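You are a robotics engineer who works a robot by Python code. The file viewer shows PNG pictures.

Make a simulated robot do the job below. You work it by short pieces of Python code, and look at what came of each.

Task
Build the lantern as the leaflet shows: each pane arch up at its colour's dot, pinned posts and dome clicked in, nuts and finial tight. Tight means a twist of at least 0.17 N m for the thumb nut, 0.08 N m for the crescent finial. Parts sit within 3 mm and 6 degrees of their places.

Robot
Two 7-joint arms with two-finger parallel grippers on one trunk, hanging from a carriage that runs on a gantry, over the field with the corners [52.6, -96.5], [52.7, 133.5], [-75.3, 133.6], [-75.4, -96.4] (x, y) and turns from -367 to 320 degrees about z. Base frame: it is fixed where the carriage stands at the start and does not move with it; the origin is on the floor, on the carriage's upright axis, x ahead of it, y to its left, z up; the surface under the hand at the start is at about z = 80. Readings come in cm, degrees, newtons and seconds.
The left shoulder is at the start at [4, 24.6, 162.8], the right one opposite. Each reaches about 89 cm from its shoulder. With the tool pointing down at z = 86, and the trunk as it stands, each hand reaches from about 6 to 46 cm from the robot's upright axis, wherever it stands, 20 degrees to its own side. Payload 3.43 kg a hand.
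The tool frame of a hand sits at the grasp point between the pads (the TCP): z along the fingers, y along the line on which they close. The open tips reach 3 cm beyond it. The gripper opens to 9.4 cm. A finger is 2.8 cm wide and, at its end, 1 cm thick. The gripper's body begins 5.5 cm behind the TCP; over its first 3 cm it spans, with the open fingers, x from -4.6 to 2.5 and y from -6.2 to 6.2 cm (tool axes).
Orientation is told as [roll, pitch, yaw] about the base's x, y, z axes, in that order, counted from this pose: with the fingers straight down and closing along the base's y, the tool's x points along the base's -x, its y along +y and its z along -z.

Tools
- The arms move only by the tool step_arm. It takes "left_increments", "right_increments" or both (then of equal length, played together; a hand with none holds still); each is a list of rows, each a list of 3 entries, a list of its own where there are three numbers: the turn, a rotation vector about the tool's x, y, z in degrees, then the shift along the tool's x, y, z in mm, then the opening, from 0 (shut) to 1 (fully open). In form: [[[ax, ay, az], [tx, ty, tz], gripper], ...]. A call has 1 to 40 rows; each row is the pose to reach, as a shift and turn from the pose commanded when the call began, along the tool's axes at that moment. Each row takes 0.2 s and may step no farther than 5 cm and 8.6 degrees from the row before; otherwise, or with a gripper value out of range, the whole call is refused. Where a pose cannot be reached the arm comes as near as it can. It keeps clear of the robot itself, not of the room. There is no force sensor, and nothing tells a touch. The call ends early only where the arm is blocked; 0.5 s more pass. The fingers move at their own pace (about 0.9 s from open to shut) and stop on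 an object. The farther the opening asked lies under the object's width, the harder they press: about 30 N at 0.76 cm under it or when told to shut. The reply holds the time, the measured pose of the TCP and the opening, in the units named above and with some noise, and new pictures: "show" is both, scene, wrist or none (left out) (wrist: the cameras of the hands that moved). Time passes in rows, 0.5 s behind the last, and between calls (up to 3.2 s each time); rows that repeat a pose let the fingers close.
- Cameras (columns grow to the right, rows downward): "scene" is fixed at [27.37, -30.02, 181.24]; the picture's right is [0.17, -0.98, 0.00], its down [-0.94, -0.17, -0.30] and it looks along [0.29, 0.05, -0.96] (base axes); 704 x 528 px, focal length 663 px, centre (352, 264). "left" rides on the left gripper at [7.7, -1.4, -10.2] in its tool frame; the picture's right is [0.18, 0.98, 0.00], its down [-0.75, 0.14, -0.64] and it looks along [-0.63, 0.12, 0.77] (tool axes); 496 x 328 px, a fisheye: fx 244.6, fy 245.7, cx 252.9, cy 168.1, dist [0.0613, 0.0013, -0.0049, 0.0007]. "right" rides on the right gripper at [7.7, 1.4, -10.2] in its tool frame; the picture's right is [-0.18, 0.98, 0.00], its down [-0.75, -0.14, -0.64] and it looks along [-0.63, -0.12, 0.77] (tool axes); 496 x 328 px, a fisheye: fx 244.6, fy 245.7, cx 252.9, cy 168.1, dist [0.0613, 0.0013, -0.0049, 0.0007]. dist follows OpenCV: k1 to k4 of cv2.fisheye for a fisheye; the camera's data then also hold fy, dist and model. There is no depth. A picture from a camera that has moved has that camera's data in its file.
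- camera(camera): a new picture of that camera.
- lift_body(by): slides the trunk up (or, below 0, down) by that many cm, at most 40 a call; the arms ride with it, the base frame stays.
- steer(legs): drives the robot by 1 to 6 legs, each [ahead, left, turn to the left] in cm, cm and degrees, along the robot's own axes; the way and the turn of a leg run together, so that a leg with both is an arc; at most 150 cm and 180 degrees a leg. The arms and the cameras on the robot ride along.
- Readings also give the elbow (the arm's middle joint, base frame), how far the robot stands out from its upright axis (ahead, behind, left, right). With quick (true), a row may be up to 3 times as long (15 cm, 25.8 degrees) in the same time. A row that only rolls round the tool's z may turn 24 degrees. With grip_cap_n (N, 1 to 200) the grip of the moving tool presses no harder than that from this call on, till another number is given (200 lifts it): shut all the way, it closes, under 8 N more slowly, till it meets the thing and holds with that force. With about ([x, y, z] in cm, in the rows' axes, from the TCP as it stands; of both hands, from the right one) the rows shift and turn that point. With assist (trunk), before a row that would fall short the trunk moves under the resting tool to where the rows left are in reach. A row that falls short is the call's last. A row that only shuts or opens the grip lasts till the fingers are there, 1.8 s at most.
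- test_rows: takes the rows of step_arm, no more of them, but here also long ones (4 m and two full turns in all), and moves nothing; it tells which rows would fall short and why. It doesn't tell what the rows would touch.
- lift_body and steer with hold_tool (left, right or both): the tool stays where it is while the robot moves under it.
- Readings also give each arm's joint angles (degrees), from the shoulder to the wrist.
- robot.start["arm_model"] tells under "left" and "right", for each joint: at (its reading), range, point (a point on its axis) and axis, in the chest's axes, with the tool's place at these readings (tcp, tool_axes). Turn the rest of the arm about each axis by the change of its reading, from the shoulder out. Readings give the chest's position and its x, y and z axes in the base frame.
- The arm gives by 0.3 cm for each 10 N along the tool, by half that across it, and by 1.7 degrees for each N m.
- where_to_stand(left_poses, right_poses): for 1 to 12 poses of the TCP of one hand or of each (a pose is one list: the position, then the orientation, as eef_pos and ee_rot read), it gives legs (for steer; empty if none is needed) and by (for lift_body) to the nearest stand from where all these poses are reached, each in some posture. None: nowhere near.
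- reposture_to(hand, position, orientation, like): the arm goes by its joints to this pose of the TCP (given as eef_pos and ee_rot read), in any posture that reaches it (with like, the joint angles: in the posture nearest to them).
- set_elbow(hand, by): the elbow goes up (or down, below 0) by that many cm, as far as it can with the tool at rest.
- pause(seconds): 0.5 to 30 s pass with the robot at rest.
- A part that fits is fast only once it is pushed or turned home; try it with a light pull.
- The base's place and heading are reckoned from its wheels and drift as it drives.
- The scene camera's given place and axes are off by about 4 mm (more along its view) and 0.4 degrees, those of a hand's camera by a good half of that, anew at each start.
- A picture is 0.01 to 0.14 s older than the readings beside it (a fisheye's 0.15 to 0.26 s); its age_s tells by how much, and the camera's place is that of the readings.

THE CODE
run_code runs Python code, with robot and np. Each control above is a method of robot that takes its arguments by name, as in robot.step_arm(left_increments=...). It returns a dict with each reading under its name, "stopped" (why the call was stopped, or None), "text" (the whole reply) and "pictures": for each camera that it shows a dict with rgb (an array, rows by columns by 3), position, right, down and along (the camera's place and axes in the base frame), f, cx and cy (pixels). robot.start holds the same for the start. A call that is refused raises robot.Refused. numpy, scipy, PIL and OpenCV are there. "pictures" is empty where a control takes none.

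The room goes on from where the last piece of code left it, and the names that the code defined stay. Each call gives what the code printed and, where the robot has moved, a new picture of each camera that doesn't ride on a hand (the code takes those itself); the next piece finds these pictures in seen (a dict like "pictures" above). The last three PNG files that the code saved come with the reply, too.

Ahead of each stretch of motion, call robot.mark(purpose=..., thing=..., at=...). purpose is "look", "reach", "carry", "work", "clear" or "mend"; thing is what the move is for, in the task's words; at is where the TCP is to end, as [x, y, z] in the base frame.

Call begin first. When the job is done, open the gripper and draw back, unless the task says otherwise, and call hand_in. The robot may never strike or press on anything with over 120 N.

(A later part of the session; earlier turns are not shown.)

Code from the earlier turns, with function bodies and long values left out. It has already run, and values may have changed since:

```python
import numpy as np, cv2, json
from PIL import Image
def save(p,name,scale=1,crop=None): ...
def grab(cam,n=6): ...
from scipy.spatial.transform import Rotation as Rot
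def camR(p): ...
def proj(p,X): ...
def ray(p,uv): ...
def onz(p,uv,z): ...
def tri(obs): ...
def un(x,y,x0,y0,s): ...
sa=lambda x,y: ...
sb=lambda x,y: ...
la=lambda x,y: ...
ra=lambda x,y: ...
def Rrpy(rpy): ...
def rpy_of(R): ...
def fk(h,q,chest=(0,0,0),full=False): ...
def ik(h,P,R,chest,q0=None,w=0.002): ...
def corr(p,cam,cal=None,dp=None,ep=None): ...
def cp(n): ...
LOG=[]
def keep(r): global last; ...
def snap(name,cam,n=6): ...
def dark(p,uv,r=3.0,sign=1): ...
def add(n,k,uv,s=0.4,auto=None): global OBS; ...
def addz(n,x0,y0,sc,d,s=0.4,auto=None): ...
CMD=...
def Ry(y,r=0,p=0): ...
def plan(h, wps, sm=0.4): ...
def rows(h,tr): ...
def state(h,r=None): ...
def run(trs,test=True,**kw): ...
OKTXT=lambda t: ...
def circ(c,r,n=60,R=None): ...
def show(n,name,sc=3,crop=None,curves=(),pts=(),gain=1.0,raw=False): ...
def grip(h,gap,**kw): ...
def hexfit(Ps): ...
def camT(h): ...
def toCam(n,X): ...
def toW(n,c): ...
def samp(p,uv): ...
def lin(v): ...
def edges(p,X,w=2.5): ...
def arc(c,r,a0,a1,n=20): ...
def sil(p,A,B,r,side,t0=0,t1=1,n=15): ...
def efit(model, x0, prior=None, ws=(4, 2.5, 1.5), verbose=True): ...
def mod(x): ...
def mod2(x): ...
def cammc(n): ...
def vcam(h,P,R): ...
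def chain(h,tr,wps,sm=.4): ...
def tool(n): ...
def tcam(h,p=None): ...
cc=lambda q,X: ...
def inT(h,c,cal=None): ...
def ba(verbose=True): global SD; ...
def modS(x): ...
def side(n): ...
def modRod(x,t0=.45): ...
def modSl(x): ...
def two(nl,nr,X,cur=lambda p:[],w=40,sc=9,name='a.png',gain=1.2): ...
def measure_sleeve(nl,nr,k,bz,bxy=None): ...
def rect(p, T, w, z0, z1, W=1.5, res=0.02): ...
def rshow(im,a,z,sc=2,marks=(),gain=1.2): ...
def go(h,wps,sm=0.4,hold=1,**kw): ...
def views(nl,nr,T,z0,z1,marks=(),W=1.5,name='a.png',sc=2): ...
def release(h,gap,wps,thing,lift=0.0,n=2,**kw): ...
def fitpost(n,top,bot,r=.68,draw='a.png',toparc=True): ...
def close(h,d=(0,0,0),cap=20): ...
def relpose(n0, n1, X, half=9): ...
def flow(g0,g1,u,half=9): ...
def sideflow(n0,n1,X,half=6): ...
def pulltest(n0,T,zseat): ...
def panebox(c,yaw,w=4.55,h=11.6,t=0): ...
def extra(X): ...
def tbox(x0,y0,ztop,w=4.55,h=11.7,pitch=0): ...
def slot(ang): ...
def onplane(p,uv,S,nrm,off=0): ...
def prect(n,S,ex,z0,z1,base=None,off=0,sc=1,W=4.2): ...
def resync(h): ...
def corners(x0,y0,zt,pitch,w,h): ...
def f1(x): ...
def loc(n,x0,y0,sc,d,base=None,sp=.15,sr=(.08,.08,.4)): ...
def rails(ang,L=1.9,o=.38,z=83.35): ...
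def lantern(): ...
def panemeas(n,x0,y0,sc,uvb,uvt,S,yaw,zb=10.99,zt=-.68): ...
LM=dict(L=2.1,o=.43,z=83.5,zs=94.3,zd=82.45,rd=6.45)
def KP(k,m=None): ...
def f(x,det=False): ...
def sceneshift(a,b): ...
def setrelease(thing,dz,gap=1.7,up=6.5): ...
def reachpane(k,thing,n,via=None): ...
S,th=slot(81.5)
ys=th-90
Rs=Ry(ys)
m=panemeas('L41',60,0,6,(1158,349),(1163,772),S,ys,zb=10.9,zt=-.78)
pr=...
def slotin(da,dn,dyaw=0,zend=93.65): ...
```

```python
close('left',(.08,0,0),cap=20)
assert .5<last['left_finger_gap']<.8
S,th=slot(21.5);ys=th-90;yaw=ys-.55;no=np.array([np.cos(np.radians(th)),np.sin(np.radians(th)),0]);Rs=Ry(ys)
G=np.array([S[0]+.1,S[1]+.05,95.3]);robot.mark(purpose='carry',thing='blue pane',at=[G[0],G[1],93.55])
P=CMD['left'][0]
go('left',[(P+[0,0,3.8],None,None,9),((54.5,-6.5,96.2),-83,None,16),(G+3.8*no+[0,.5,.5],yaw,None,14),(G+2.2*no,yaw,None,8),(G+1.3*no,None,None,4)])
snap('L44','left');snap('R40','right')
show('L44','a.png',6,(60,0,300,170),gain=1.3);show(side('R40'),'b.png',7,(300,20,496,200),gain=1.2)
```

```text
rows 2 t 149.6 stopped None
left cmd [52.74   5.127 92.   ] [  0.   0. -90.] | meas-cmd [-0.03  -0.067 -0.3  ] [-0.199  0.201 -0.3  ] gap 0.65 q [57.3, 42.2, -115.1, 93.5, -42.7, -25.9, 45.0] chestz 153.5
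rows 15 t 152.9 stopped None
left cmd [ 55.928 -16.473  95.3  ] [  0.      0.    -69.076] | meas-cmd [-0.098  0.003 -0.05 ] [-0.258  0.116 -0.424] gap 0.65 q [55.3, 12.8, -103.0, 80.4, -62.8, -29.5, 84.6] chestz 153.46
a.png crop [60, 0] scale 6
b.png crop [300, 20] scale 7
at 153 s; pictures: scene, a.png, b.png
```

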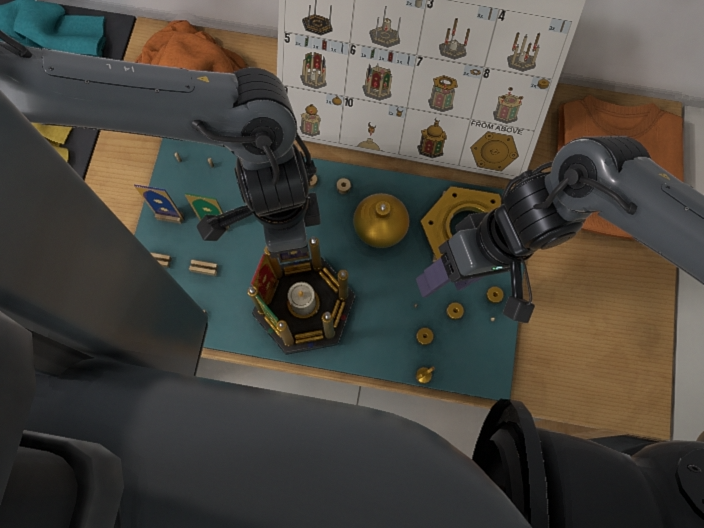

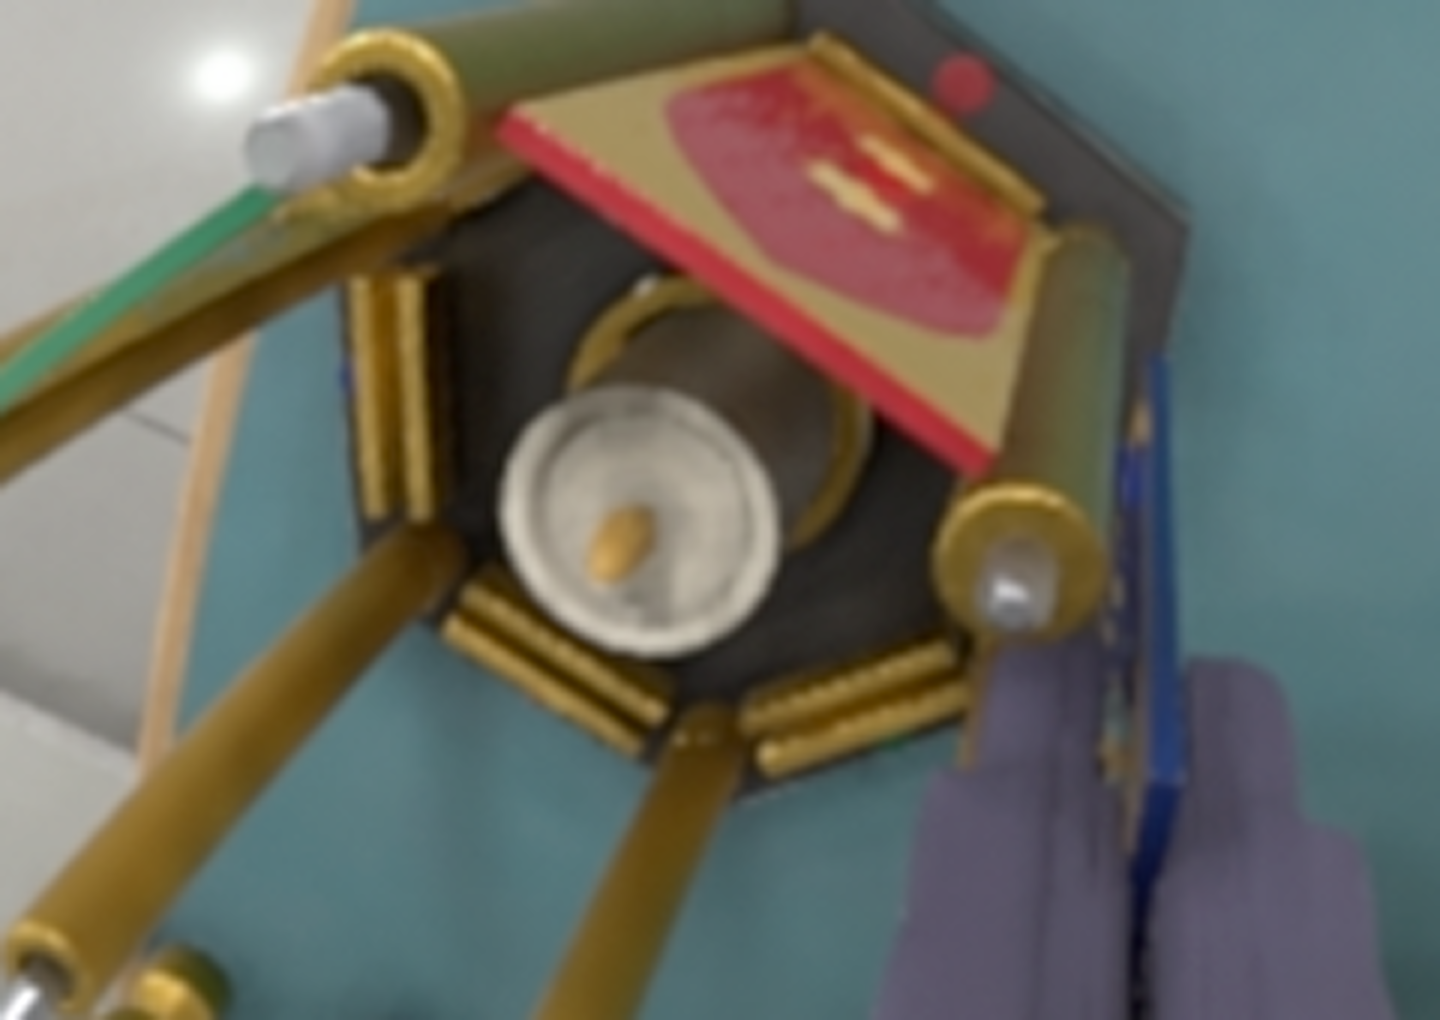

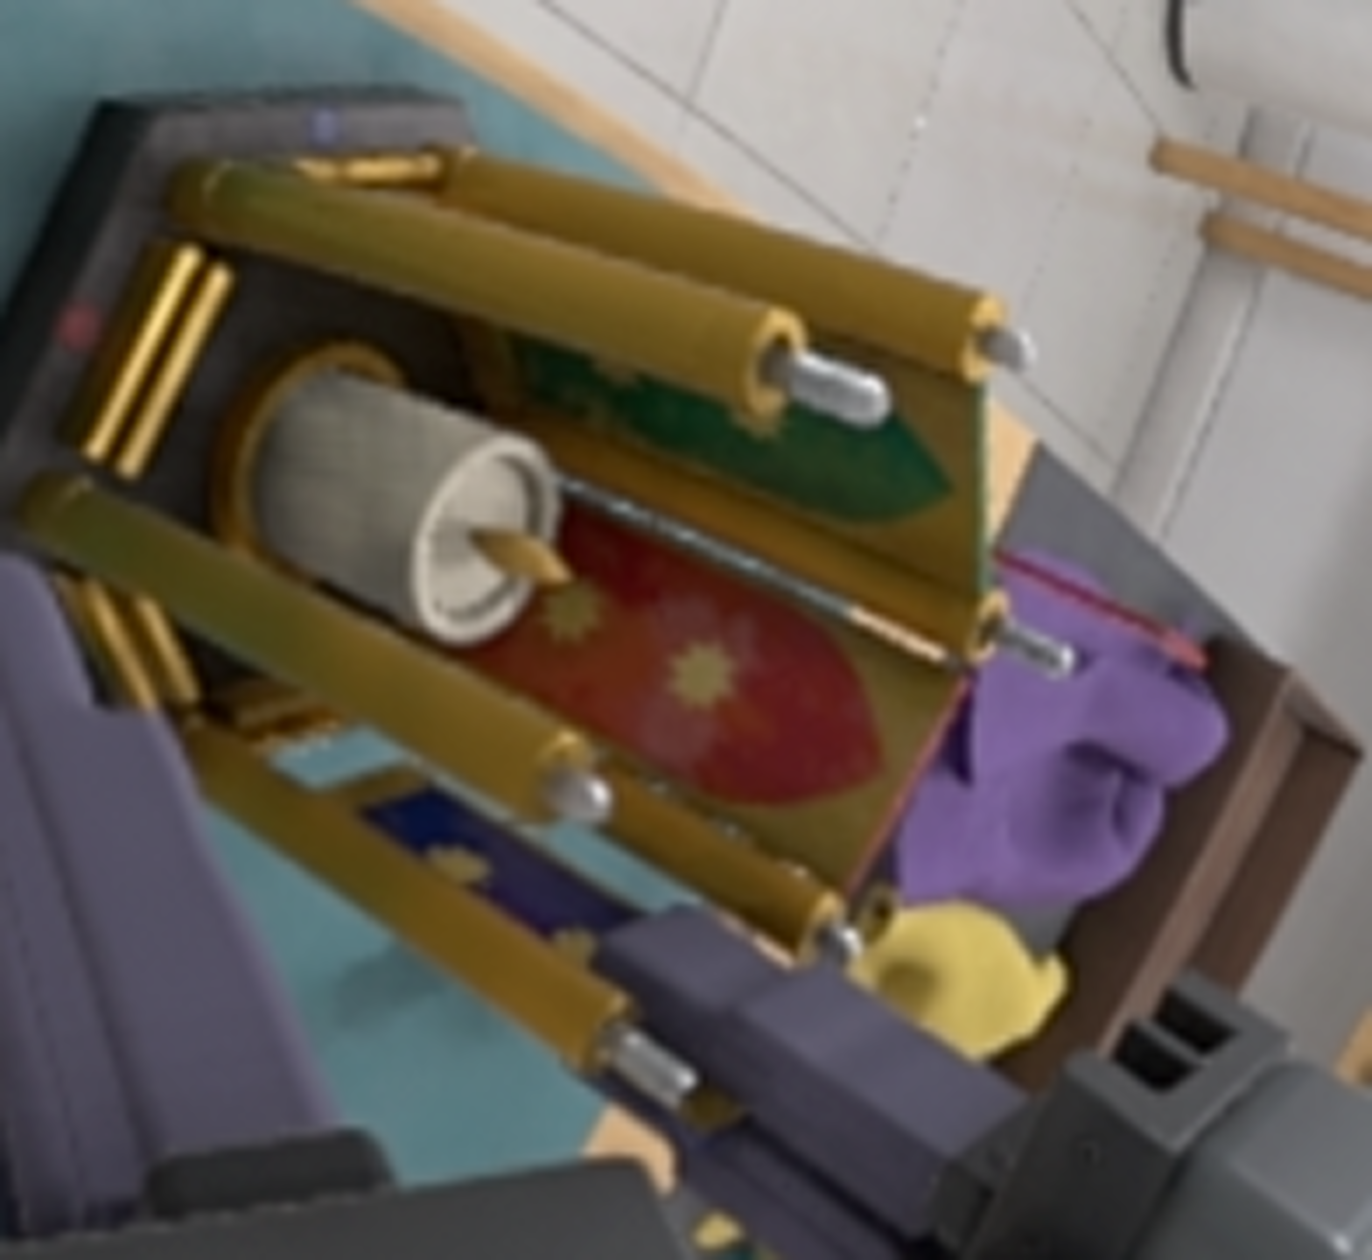

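```python
loc('L44',60,0,6,{'tFL':(1020,563),'tL':(383,118),('d',81.5):(965,84),('o',81.5,1):(812,42),('o',81.5,-1):(1043,207),('o',201.5,-1):(362,280),('o',201.5,1):(378,516),('i',201.5,-1):(409,280),('i',201.5,1):(421,519),('o',261.5,-1):(448,622),('o',261.5,1):(638,750),('i',261.5,-1):(466,594),('i',261.5,1):(663,718),('i',321.5,-1):(746,720),('o',321.5,-1):(760,764),('i',321.5,1):(953,651)})
m=panemeas('L44',60,0,6,(1159,355),(1163,781),S,ys,zb=10.8,zt=-.85)
def lean(n,x0,y0,sc,ang,uvs,z=94.25):
    S_,th_=slot(ang);nn=np.array([np.cos(np.radians(th_)),np.sin(np.radians(th_)),0]);t=np.cross([0,0,1],nn)
    for uv in uvs: X=onz(cp(n),un(*uv,x0,y0,sc),z)-S_;print('pane',ang,'top corner along %.2f outward %.2f'%(X@t,X@nn))
lean('L44',60,0,6,81.5,[(505,126),(985,465)]);lean('L41',60,0,6,141.5,[(447,163),(920,498)])
Image.fromarray(prect('R40',S,Rs[:,0],82,97,pr,m[0,1]-.13,sc=1.2)).save('a.png')
```

```text
L44 dp [-0.073  0.115 -0.022  0.008  0.066  0.632] res {'tFL': [0.2, -0.1], 'tL': [0.0, 0.2], ('d', 81.5): [-0.4, -0.1], ('o', 81.5, 1): [-0.2, -0.4], ('o', 81.5, -1): [-0.5, 1.0], ('o', 201.5, -1): [-0.0, -0.7], ('o', 201.5, 1): [-0.0, 0.0], ('i', 201.5, -1): [0.1, -0.4], ('i', 201.5, 1): [0.3, 0.2], ('o', 261.5, -1): [-0.3, 0.5], ('o', 261.5, 1): [0.6, -0.0], ('i', 261.5, -1): [-0.1, -0.8], ('i', 261.5, 1): [0.1, -0.1], ('i', 321.5, -1): [-0.8, 1.2], ('o', 321.5, -1): [0.6, 0.3], ('i', 321.5, 1): [0.1, -0.3]}
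corner in tool [ 2.357  0.004 10.8  ]  along-err 0.121 normal 1.314 z 84.38
corner in tool [ 2.212 -0.048 -0.85 ]  along-err -0.006 normal 1.323 z 96.03
tool rpy vs slot [ 0.304 -0.09   0.303] tool pos [  0.06    1.355 -11.718]
pane 81.5 top corner along 2.22 outward 0.47
pane 81.5 top corner along -2.37 outward 0.47
pane 141.5 top corner along 2.19 outward -0.01
pane 141.5 top corner along -2.32 outward -0.00
at 153 s; pictures: a.png
```

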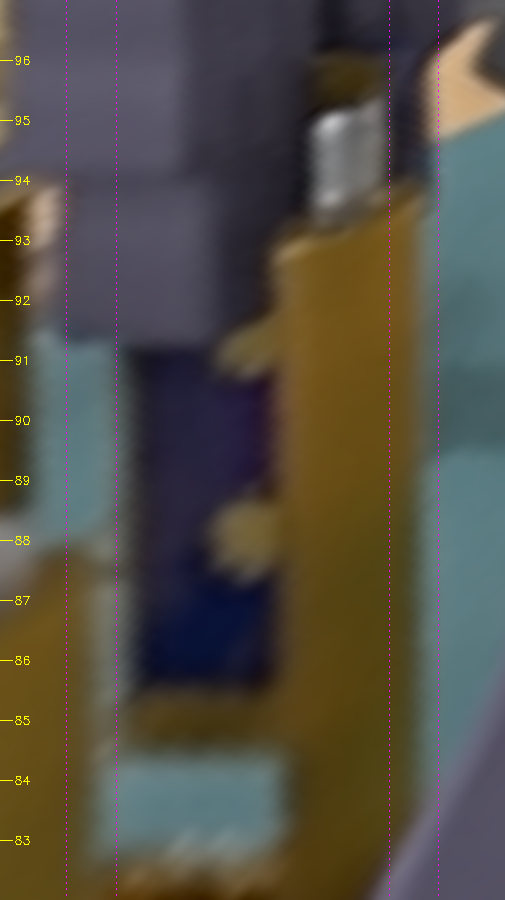

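```python
slotin(-.07,-1.31,.25,zend=93.5)
snap('L45','left');snap('R41','right');print(cammc('L45'))
show('L45','a.png',6,(60,0,300,170),gain=1.3);Image.fromarray(prect('R41',S,Rs[:,0],82,97,pr,-.13,sc=1)).save('b.png')
```

```text
rows 10 t 155.0 stopped None
left cmd [ 54.735 -17.018  93.5  ] [  0.      0.    -68.826] | meas-cmd [ 0.045 -0.002 -0.04 ] [-0.258  0.115 -0.274] gap 0.65 q [53.1, 11.5, -103.8, 78.1, -60.5, -30.6, 83.8] chestz 153.46
[  7.6    -1.437 -10.15 ]
a.png crop [60, 0] scale 6
at 155 s; pictures: scene, a.png, b.png
```

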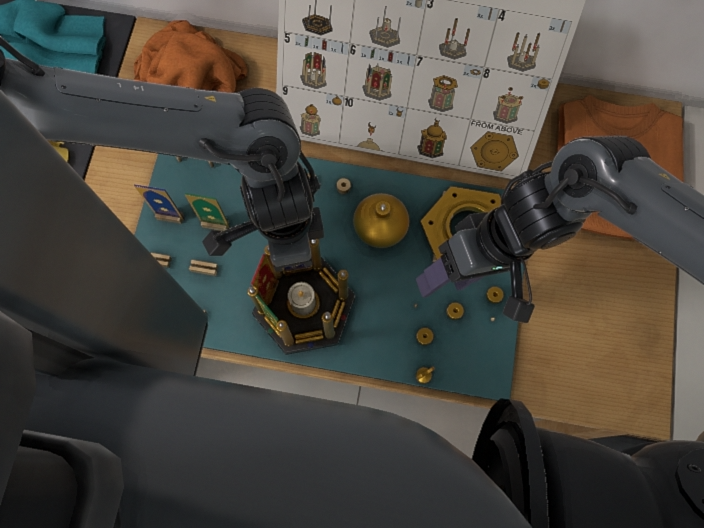

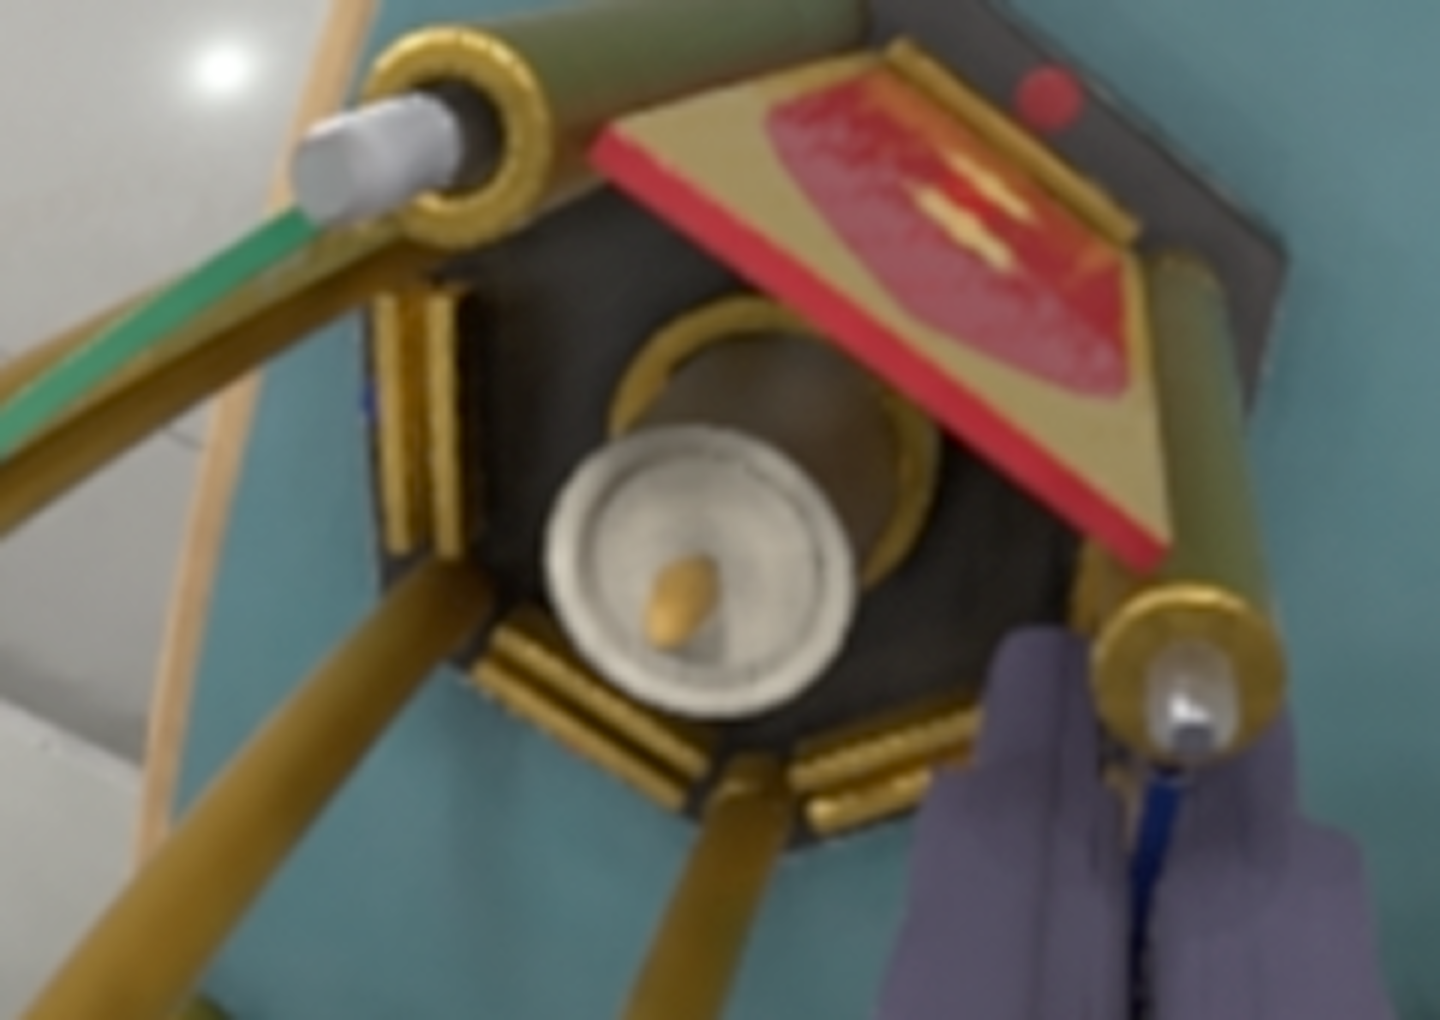

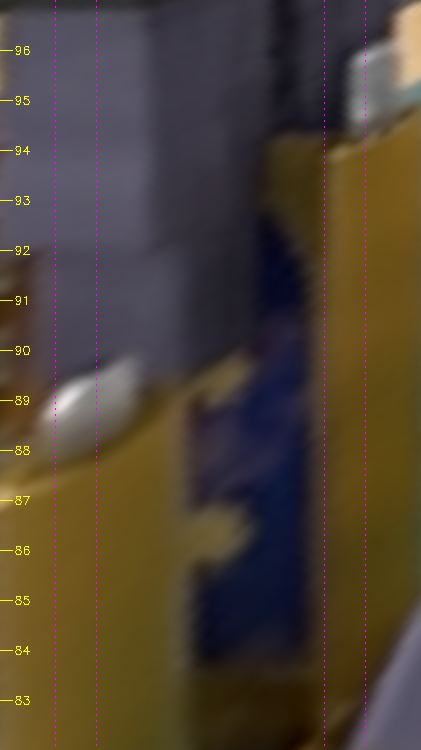

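```python
setrelease('blue pane',-.1)
snap('R42','right');snap('L46','left');show('L46','b.png',6,(60,0,300,170),gain=1.3)
reachpane('g3','green pane','L47',-80)
```

```text
rows 9 t 157.5 stopped None
left cmd [ 54.735 -17.018  99.9  ] [  0.      0.    -68.826] | meas-cmd [ 0.015 -0.042 -0.21 ] [-0.223  0.022 -0.274] gap 1.67 q [58.1, 14.2, -100.6, 89.3, -70.0, -30.6, 93.4] chestz 153.43
b.png crop [60, 0] scale 6
rows 12 t 160.1 stopped None
left cmd [60.146 -2.384 92.   ] [  0.   0. -90.] | meas-cmd [ 0.074 -0.116 -0.1  ] [-0.2  0.2 -0. ] gap 2.04 q [57.4, 27.8, -107.9, 78.5, -51.2, -21.3, 47.7] chestz 153.43
a.png crop [190, 20] scale 6
at 160 s; pictures: scene, b.png, a.png
```

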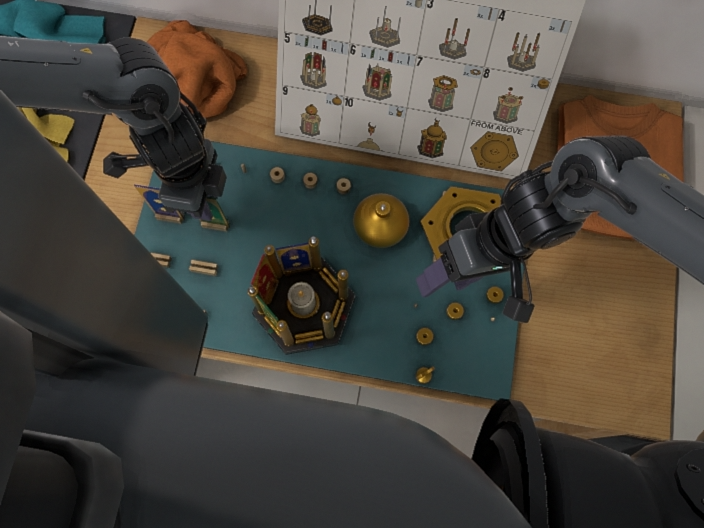

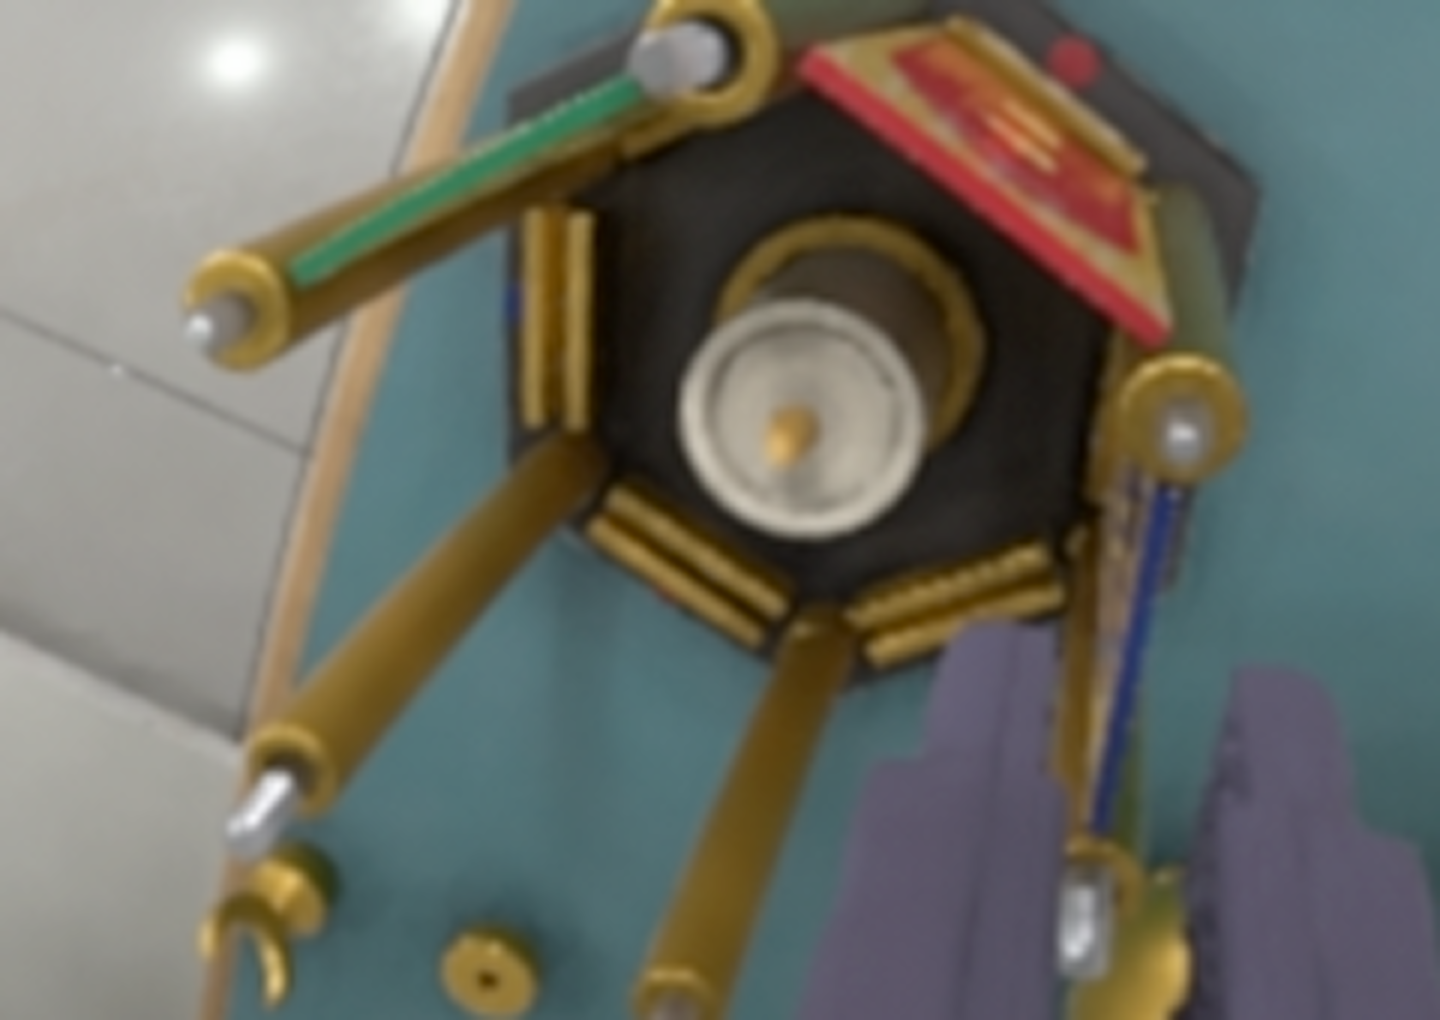

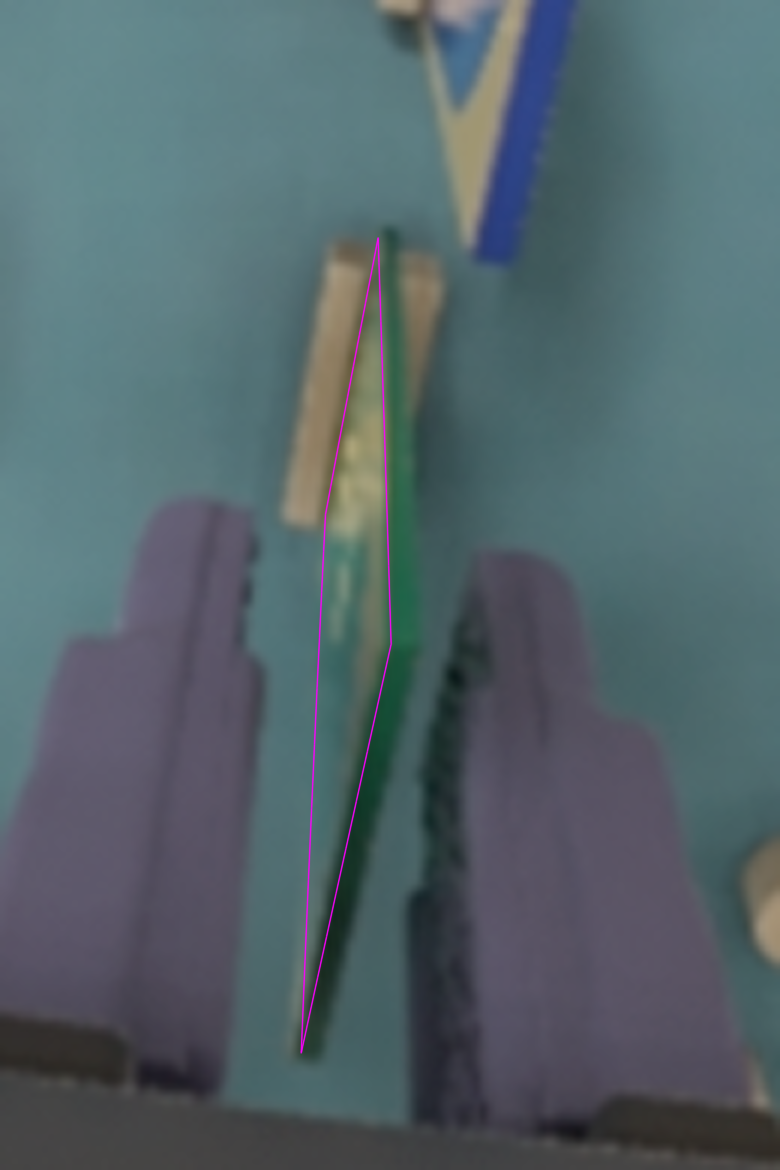

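```python
close('left',(.11,.06,0),cap=20)
assert .5<last['left_finger_gap']<.8
S,th=slot(321.5);ys=th-450;yaw=ys-.4;no=np.array([np.cos(np.radians(th)),np.sin(np.radians(th)),0]);Rs=Ry(ys);print(ys)
G=np.array([S[0]+.1,S[1]+.0,95.2]);robot.mark(purpose='carry',thing='green pane',at=[G[0],G[1],93.45])
P=CMD['left'][0]
go('left',[(P+[0,0,3.8],None,None,9),((61,-19.5,96.2),-120,None,18),(G+3.8*no+[0,0,.5],yaw,None,12),(G+2.2*no,yaw,None,8),(G+1.3*no,None,None,4)])
snap('L48','left');snap('R43','right')
show('L48','a.png',6,(60,0,300,170),gain=1.3);show(side('R43'),'b.png',7,(280,20,480,200),gain=1.2)
```

```text
rows 2 t 161.2 stopped None
left cmd [60.256 -2.324 92.   ] [  0.   0. -90.] | meas-cmd [ 0.234 -0.066 -0.11 ] [-0.2  0.2 -0. ] gap 0.71 q [57.4, 27.8, -107.8, 78.2, -51.2, -21.1, 47.4] chestz 153.43
-128.52609711896105
rows 15 t 164.4 stopped None
left cmd [ 54.939 -23.12   95.2  ] [   0.       0.    -128.926] | meas-cmd [-0.219  0.11  -0.23 ] [ 0.     0.    -0.274] gap 0.65 q [60.3, -0.4, -113.2, 73.7, -59.7, -22.4, 34.8] chestz 153.51
a.png crop [60, 0] scale 6
b.png crop [280, 20] scale 7
at 164 s; pictures: scene, a.png, b.png
```

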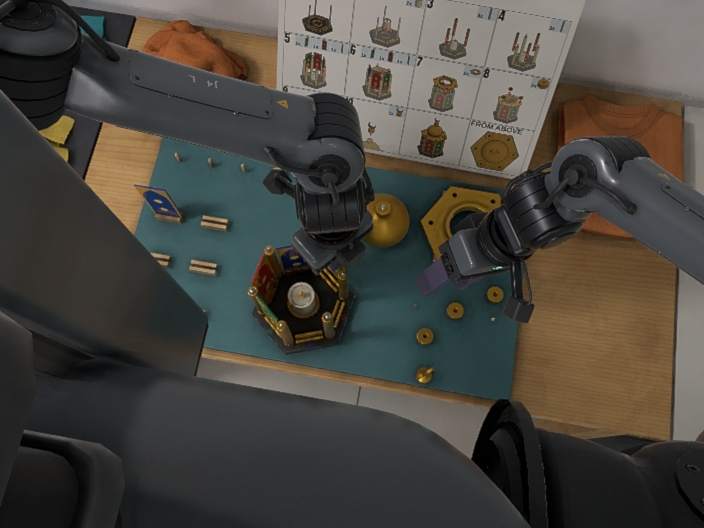

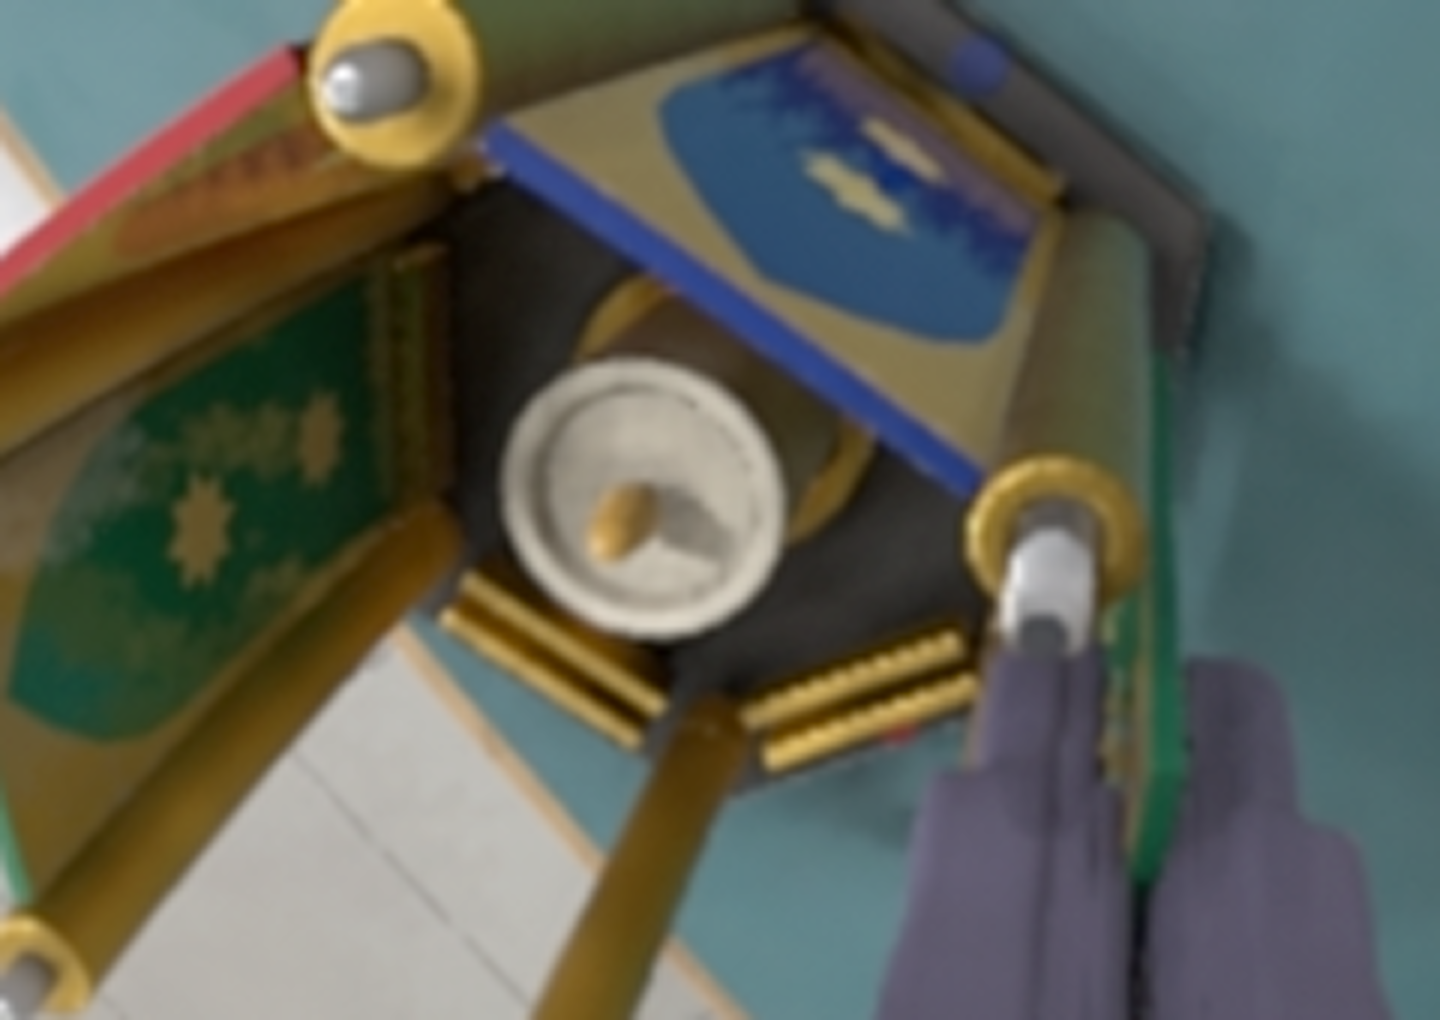

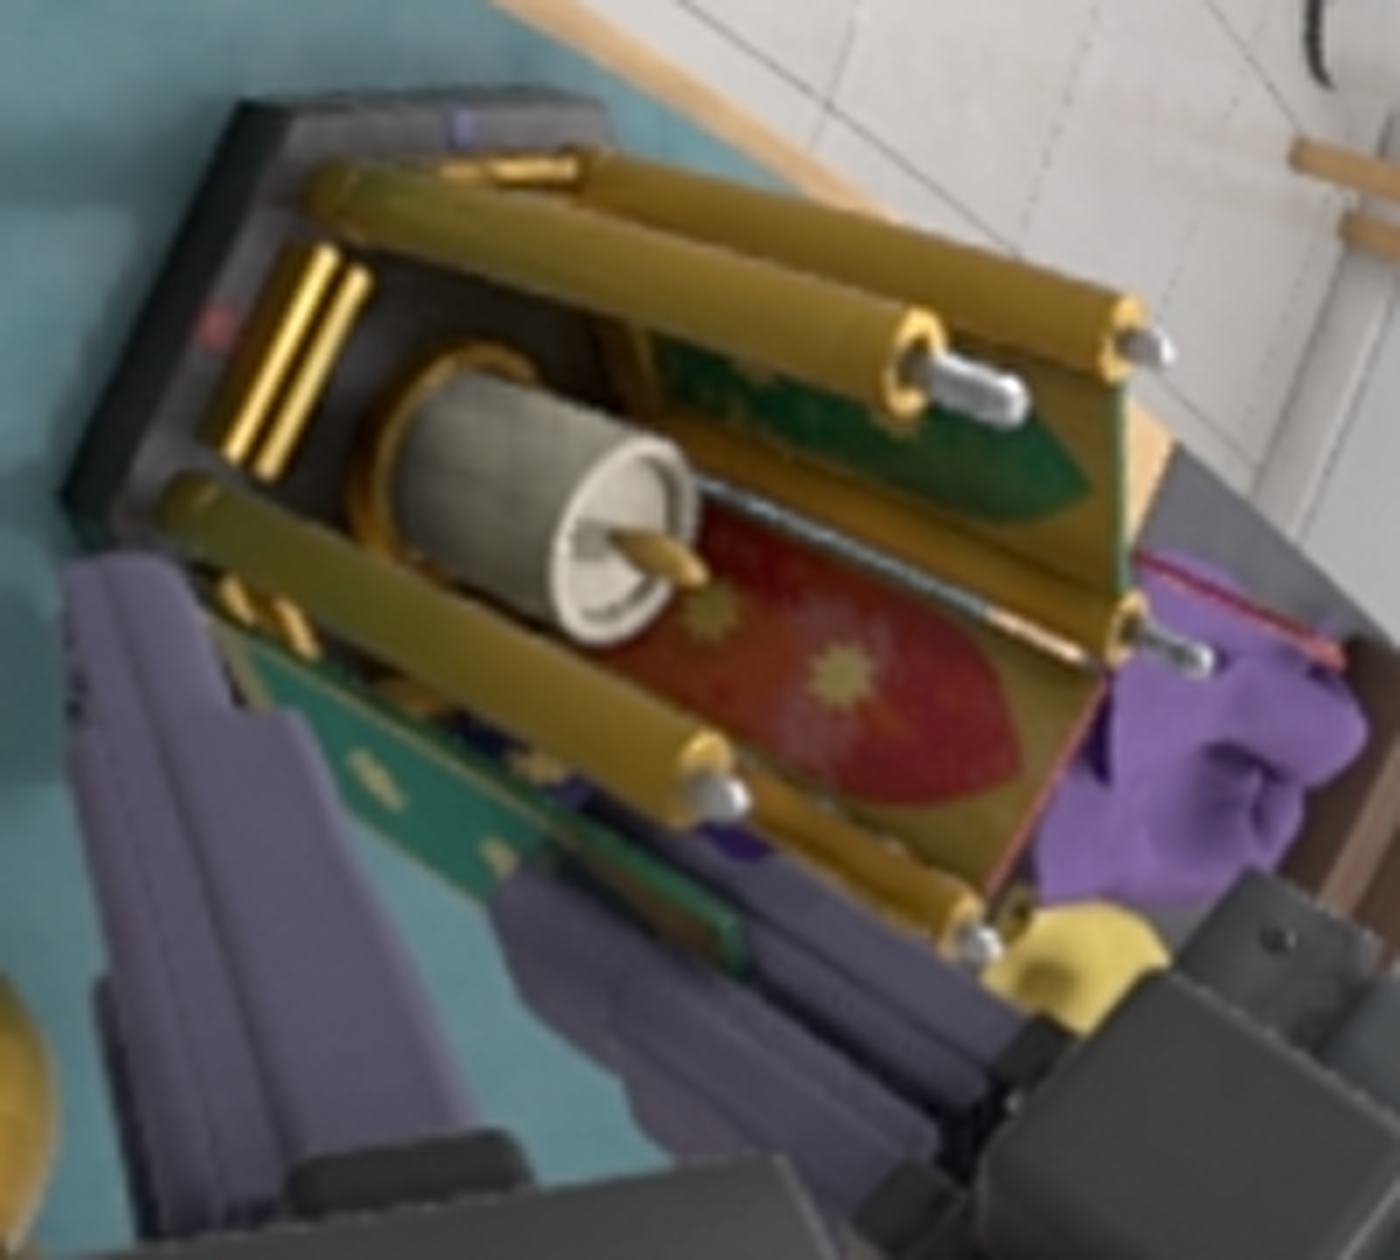

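```python
loc('L48',60,0,6,{'tF':(1056,536),'tFL':(396,78),('d',21.5):(976,63),('o',21.5,-1):(1061,188),('o',201.5,-1):(445,615),('o',201.5,1):(636,744),('i',201.5,-1):(466,581),('i',201.5,1):(664,708),('i',261.5,-1):(745,718),('o',261.5,-1):(767,759),('i',261.5,1):(956,642)})
m=panemeas('L48',60,0,6,(1160,347),(1163,771),S,ys,zb=10.85,zt=-.8)
lean('L48',60,0,6,21.5,[(490,137),(975,480)])
show('L48','a.png',5,(60,0,300,170),[(r,1) for a in np.arange(21.5,360,60) for r in rails(a,LM['L'],LM['o'],LM['z'])]+[(circ(KP(k),.7),1) for k in('tF','tFL','tN')],gain=1.3)
```

```text
L48 dp [-0.025 -0.078 -0.168 -0.021 -0.062  0.577] res {'tF': [-0.3, 0.6], 'tFL': [-0.0, -0.6], ('d', 21.5): [-0.1, 0.1], ('o', 21.5, -1): [-1.1, 1.1], ('o', 201.5, -1): [-0.1, 0.0], ('o', 201.5, 1): [1.2, -0.3], ('i', 201.5, -1): [-0.2, -0.4], ('i', 201.5, 1): [0.4, 0.2], ('i', 261.5, -1): [0.1, 0.2], ('o', 261.5, -1): [0.1, -0.1], ('i', 261.5, 1): [1.1, -0.4]}
corner in tool [ 2.464 -0.    10.85 ]  along-err -0.107 normal 1.139 z 84.07
corner in tool [ 2.269 -0.058 -0.8  ]  along-err -0.302 normal 1.067 z 95.72
tool rpy vs slot [-0.071  0.003  0.1  ] tool pos [ -0.291   1.122 -11.459]
pane 21.5 top corner along 2.23 outward -0.01
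pane 21.5 top corner along -2.31 outward -0.02
a.png crop [60, 0] scale 5
at 164 s; pictures: a.png
```

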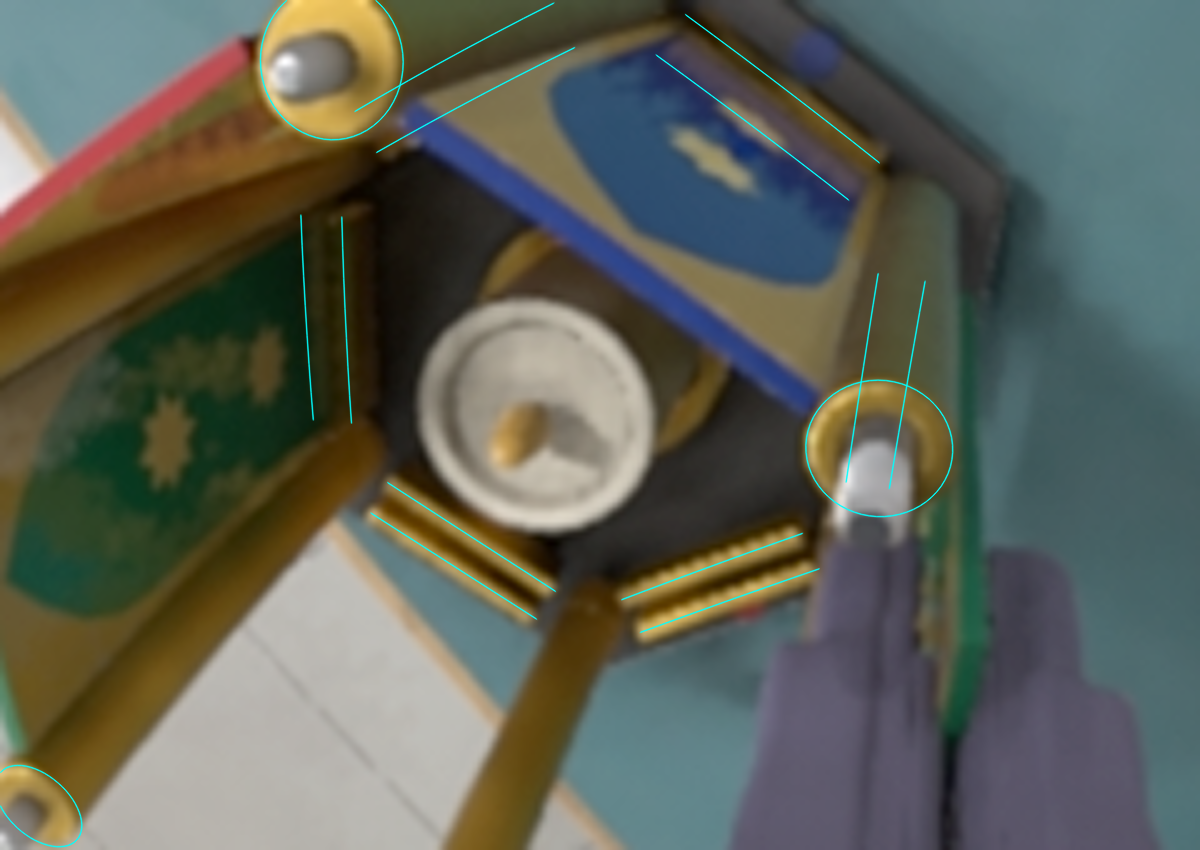

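```python
slotin(.19,-1.12,.1,zend=93.58)
snap('L49','left');snap('R44','right');print(cammc('L49'))
show('L49','a.png',5,(60,0,300,170),gain=1.3);Image.fromarray(prect('R44',S,Rs[:,0],82,97,pr,.13,sc=1)).save('b.png')
```

```text
rows 10 t 166.4 stopped None
left cmd [ 54.181 -22.274  93.58 ] [   0.       0.    -128.826] | meas-cmd [ 0.149 -0.376  1.06 ] [-0.078  0.063 -0.374] gap 0.66 q [59.7, 0.4, -113.4, 74.2, -59.0, -22.9, 34.3] chestz 153.48
[  7.55   -1.072 -11.17 ]
a.png crop [60, 0] scale 5
at 166 s; pictures: scene, a.png, b.png
```

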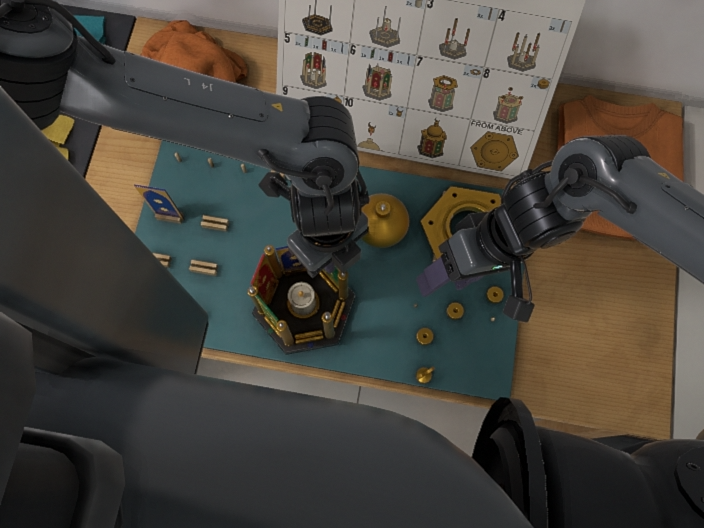

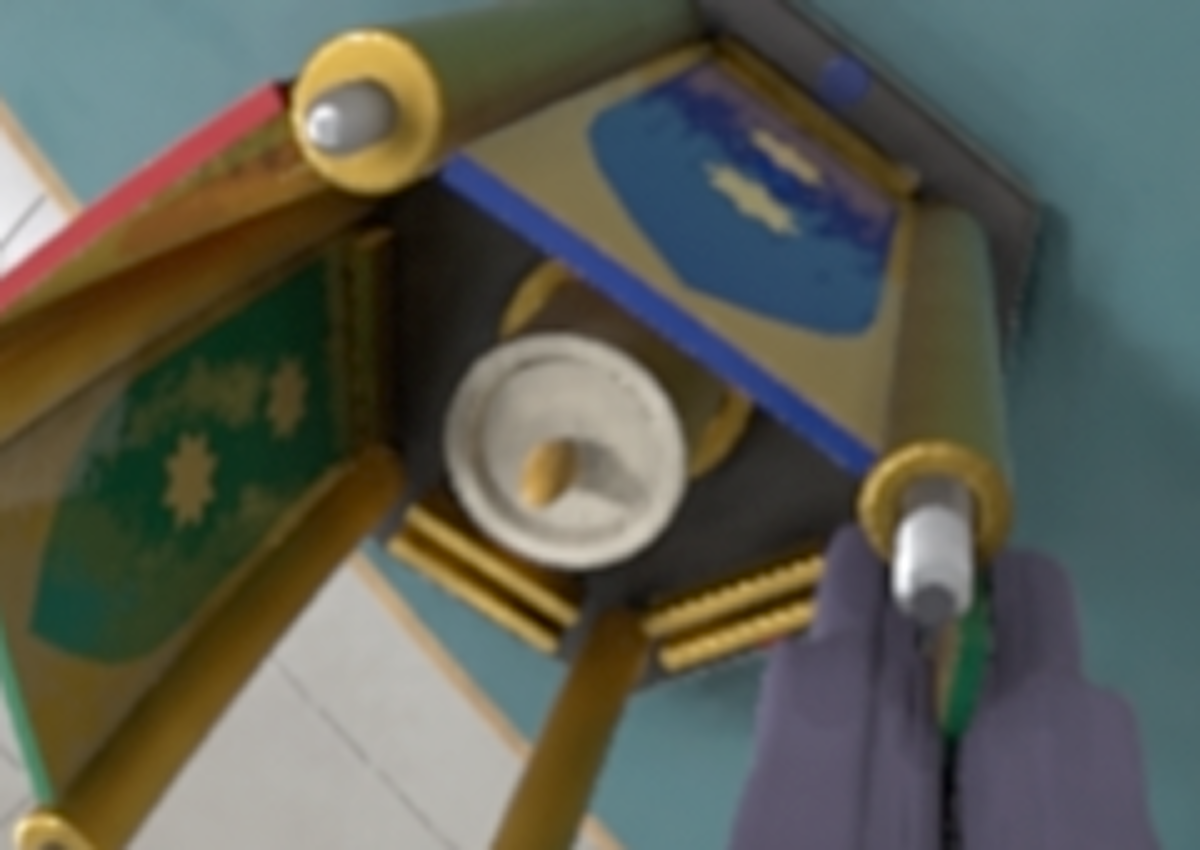

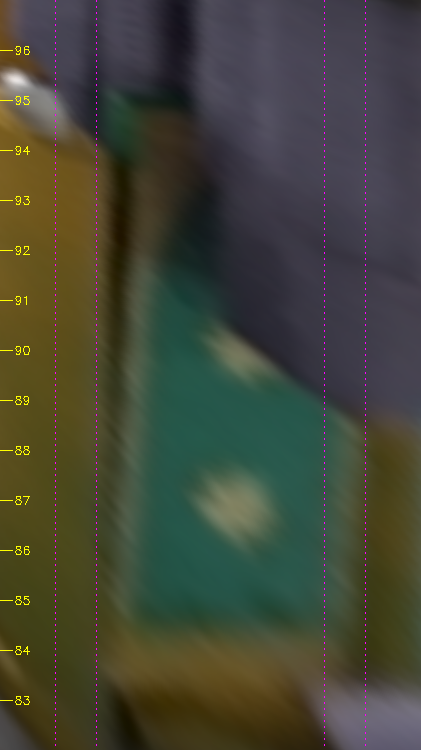

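```python
snap('S49','scene');sceneshift('S34','S49')
loc('L49',60,0,5,{'tF':(936,509),'tFL':(367,111),('d',21.5):(845,81),('o',201.5,-1):(392,542),('o',201.5,1):(556,649),('i',201.5,-1):(409,512),('i',201.5,1):(579,617),('i',261.5,-1):(644,627),('o',261.5,-1):(663,663)})
Pt,Rt_=tool('L49');print('tool pos in slot',(Pt-S)@Rs,np.degrees(Rot.from_matrix(Rs.T@Rt_).as_rotvec()))
show('L49','a.png',9,(215,70,295,170),gain=1.4);show(side('R44'),'b.png',7,(280,20,480,200),gain=1.2)
for l in LOG[-2:]: print(l['chest position'],l['robot x, y, heading'],l['chest axes'],l['left_eef_pos'],l['left_joint angles'],fk('left',l['left_joint angles'])[0])
```

```text
('d', 261.5) [0.038 0.025] ('d', 201.5) [ 0.014 -0.044] ring [-0.18   0.501] ('i', 321.5, 1) [-1.115 -1.298] 
L49 dp [-0.13   0.02  -0.095  0.023 -0.008  0.364] res {'tF': [-0.3, 0.3], 'tFL': [0.3, -0.1], ('d', 21.5): [-0.8, -0.4], ('o', 201.5, -1): [-0.2, -0.0], ('o', 201.5, 1): [0.7, -0.2], ('i', 201.5, -1): [-0.2, -0.1], ('i', 201.5, 1): [-0.1, 0.7], ('i', 261.5, -1): [0.3, 0.4], ('o', 261.5, -1): [0.3, -0.3]}
tool pos in slot [  0.031   0.509 -10.997] [-0.135 -0.018  0.348]
a.png crop [215, 70] scale 9
b.png crop [280, 20] scale 7
[20.32, -19.61, 153.51] [20.26, -19.55, 0.2] [[1.0, 0.0029, 0.0], [-0.0029, 1.0, 0.0001], [0.0, -0.0001, 1.0]] [54.72, -23.01, 94.97] [60.3, -0.4, -113.2, 73.7, -59.7, -22.4, 34.8] [ 34.204  -3.597 -58.408]
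[20.48, -19.62, 153.48] [20.26, -19.55, 0.2] [[1.0, 0.0029, 0.0009], [-0.0029, 1.0, 0.0], [-0.0009, 0.0, 1.0]] [54.33, -22.65, 94.64] [59.7, 0.4, -113.4, 74.2, -59.0, -22.9, 34.3] [ 33.809  -3.124 -58.906]
at 166 s; pictures: a.png, b.png
```

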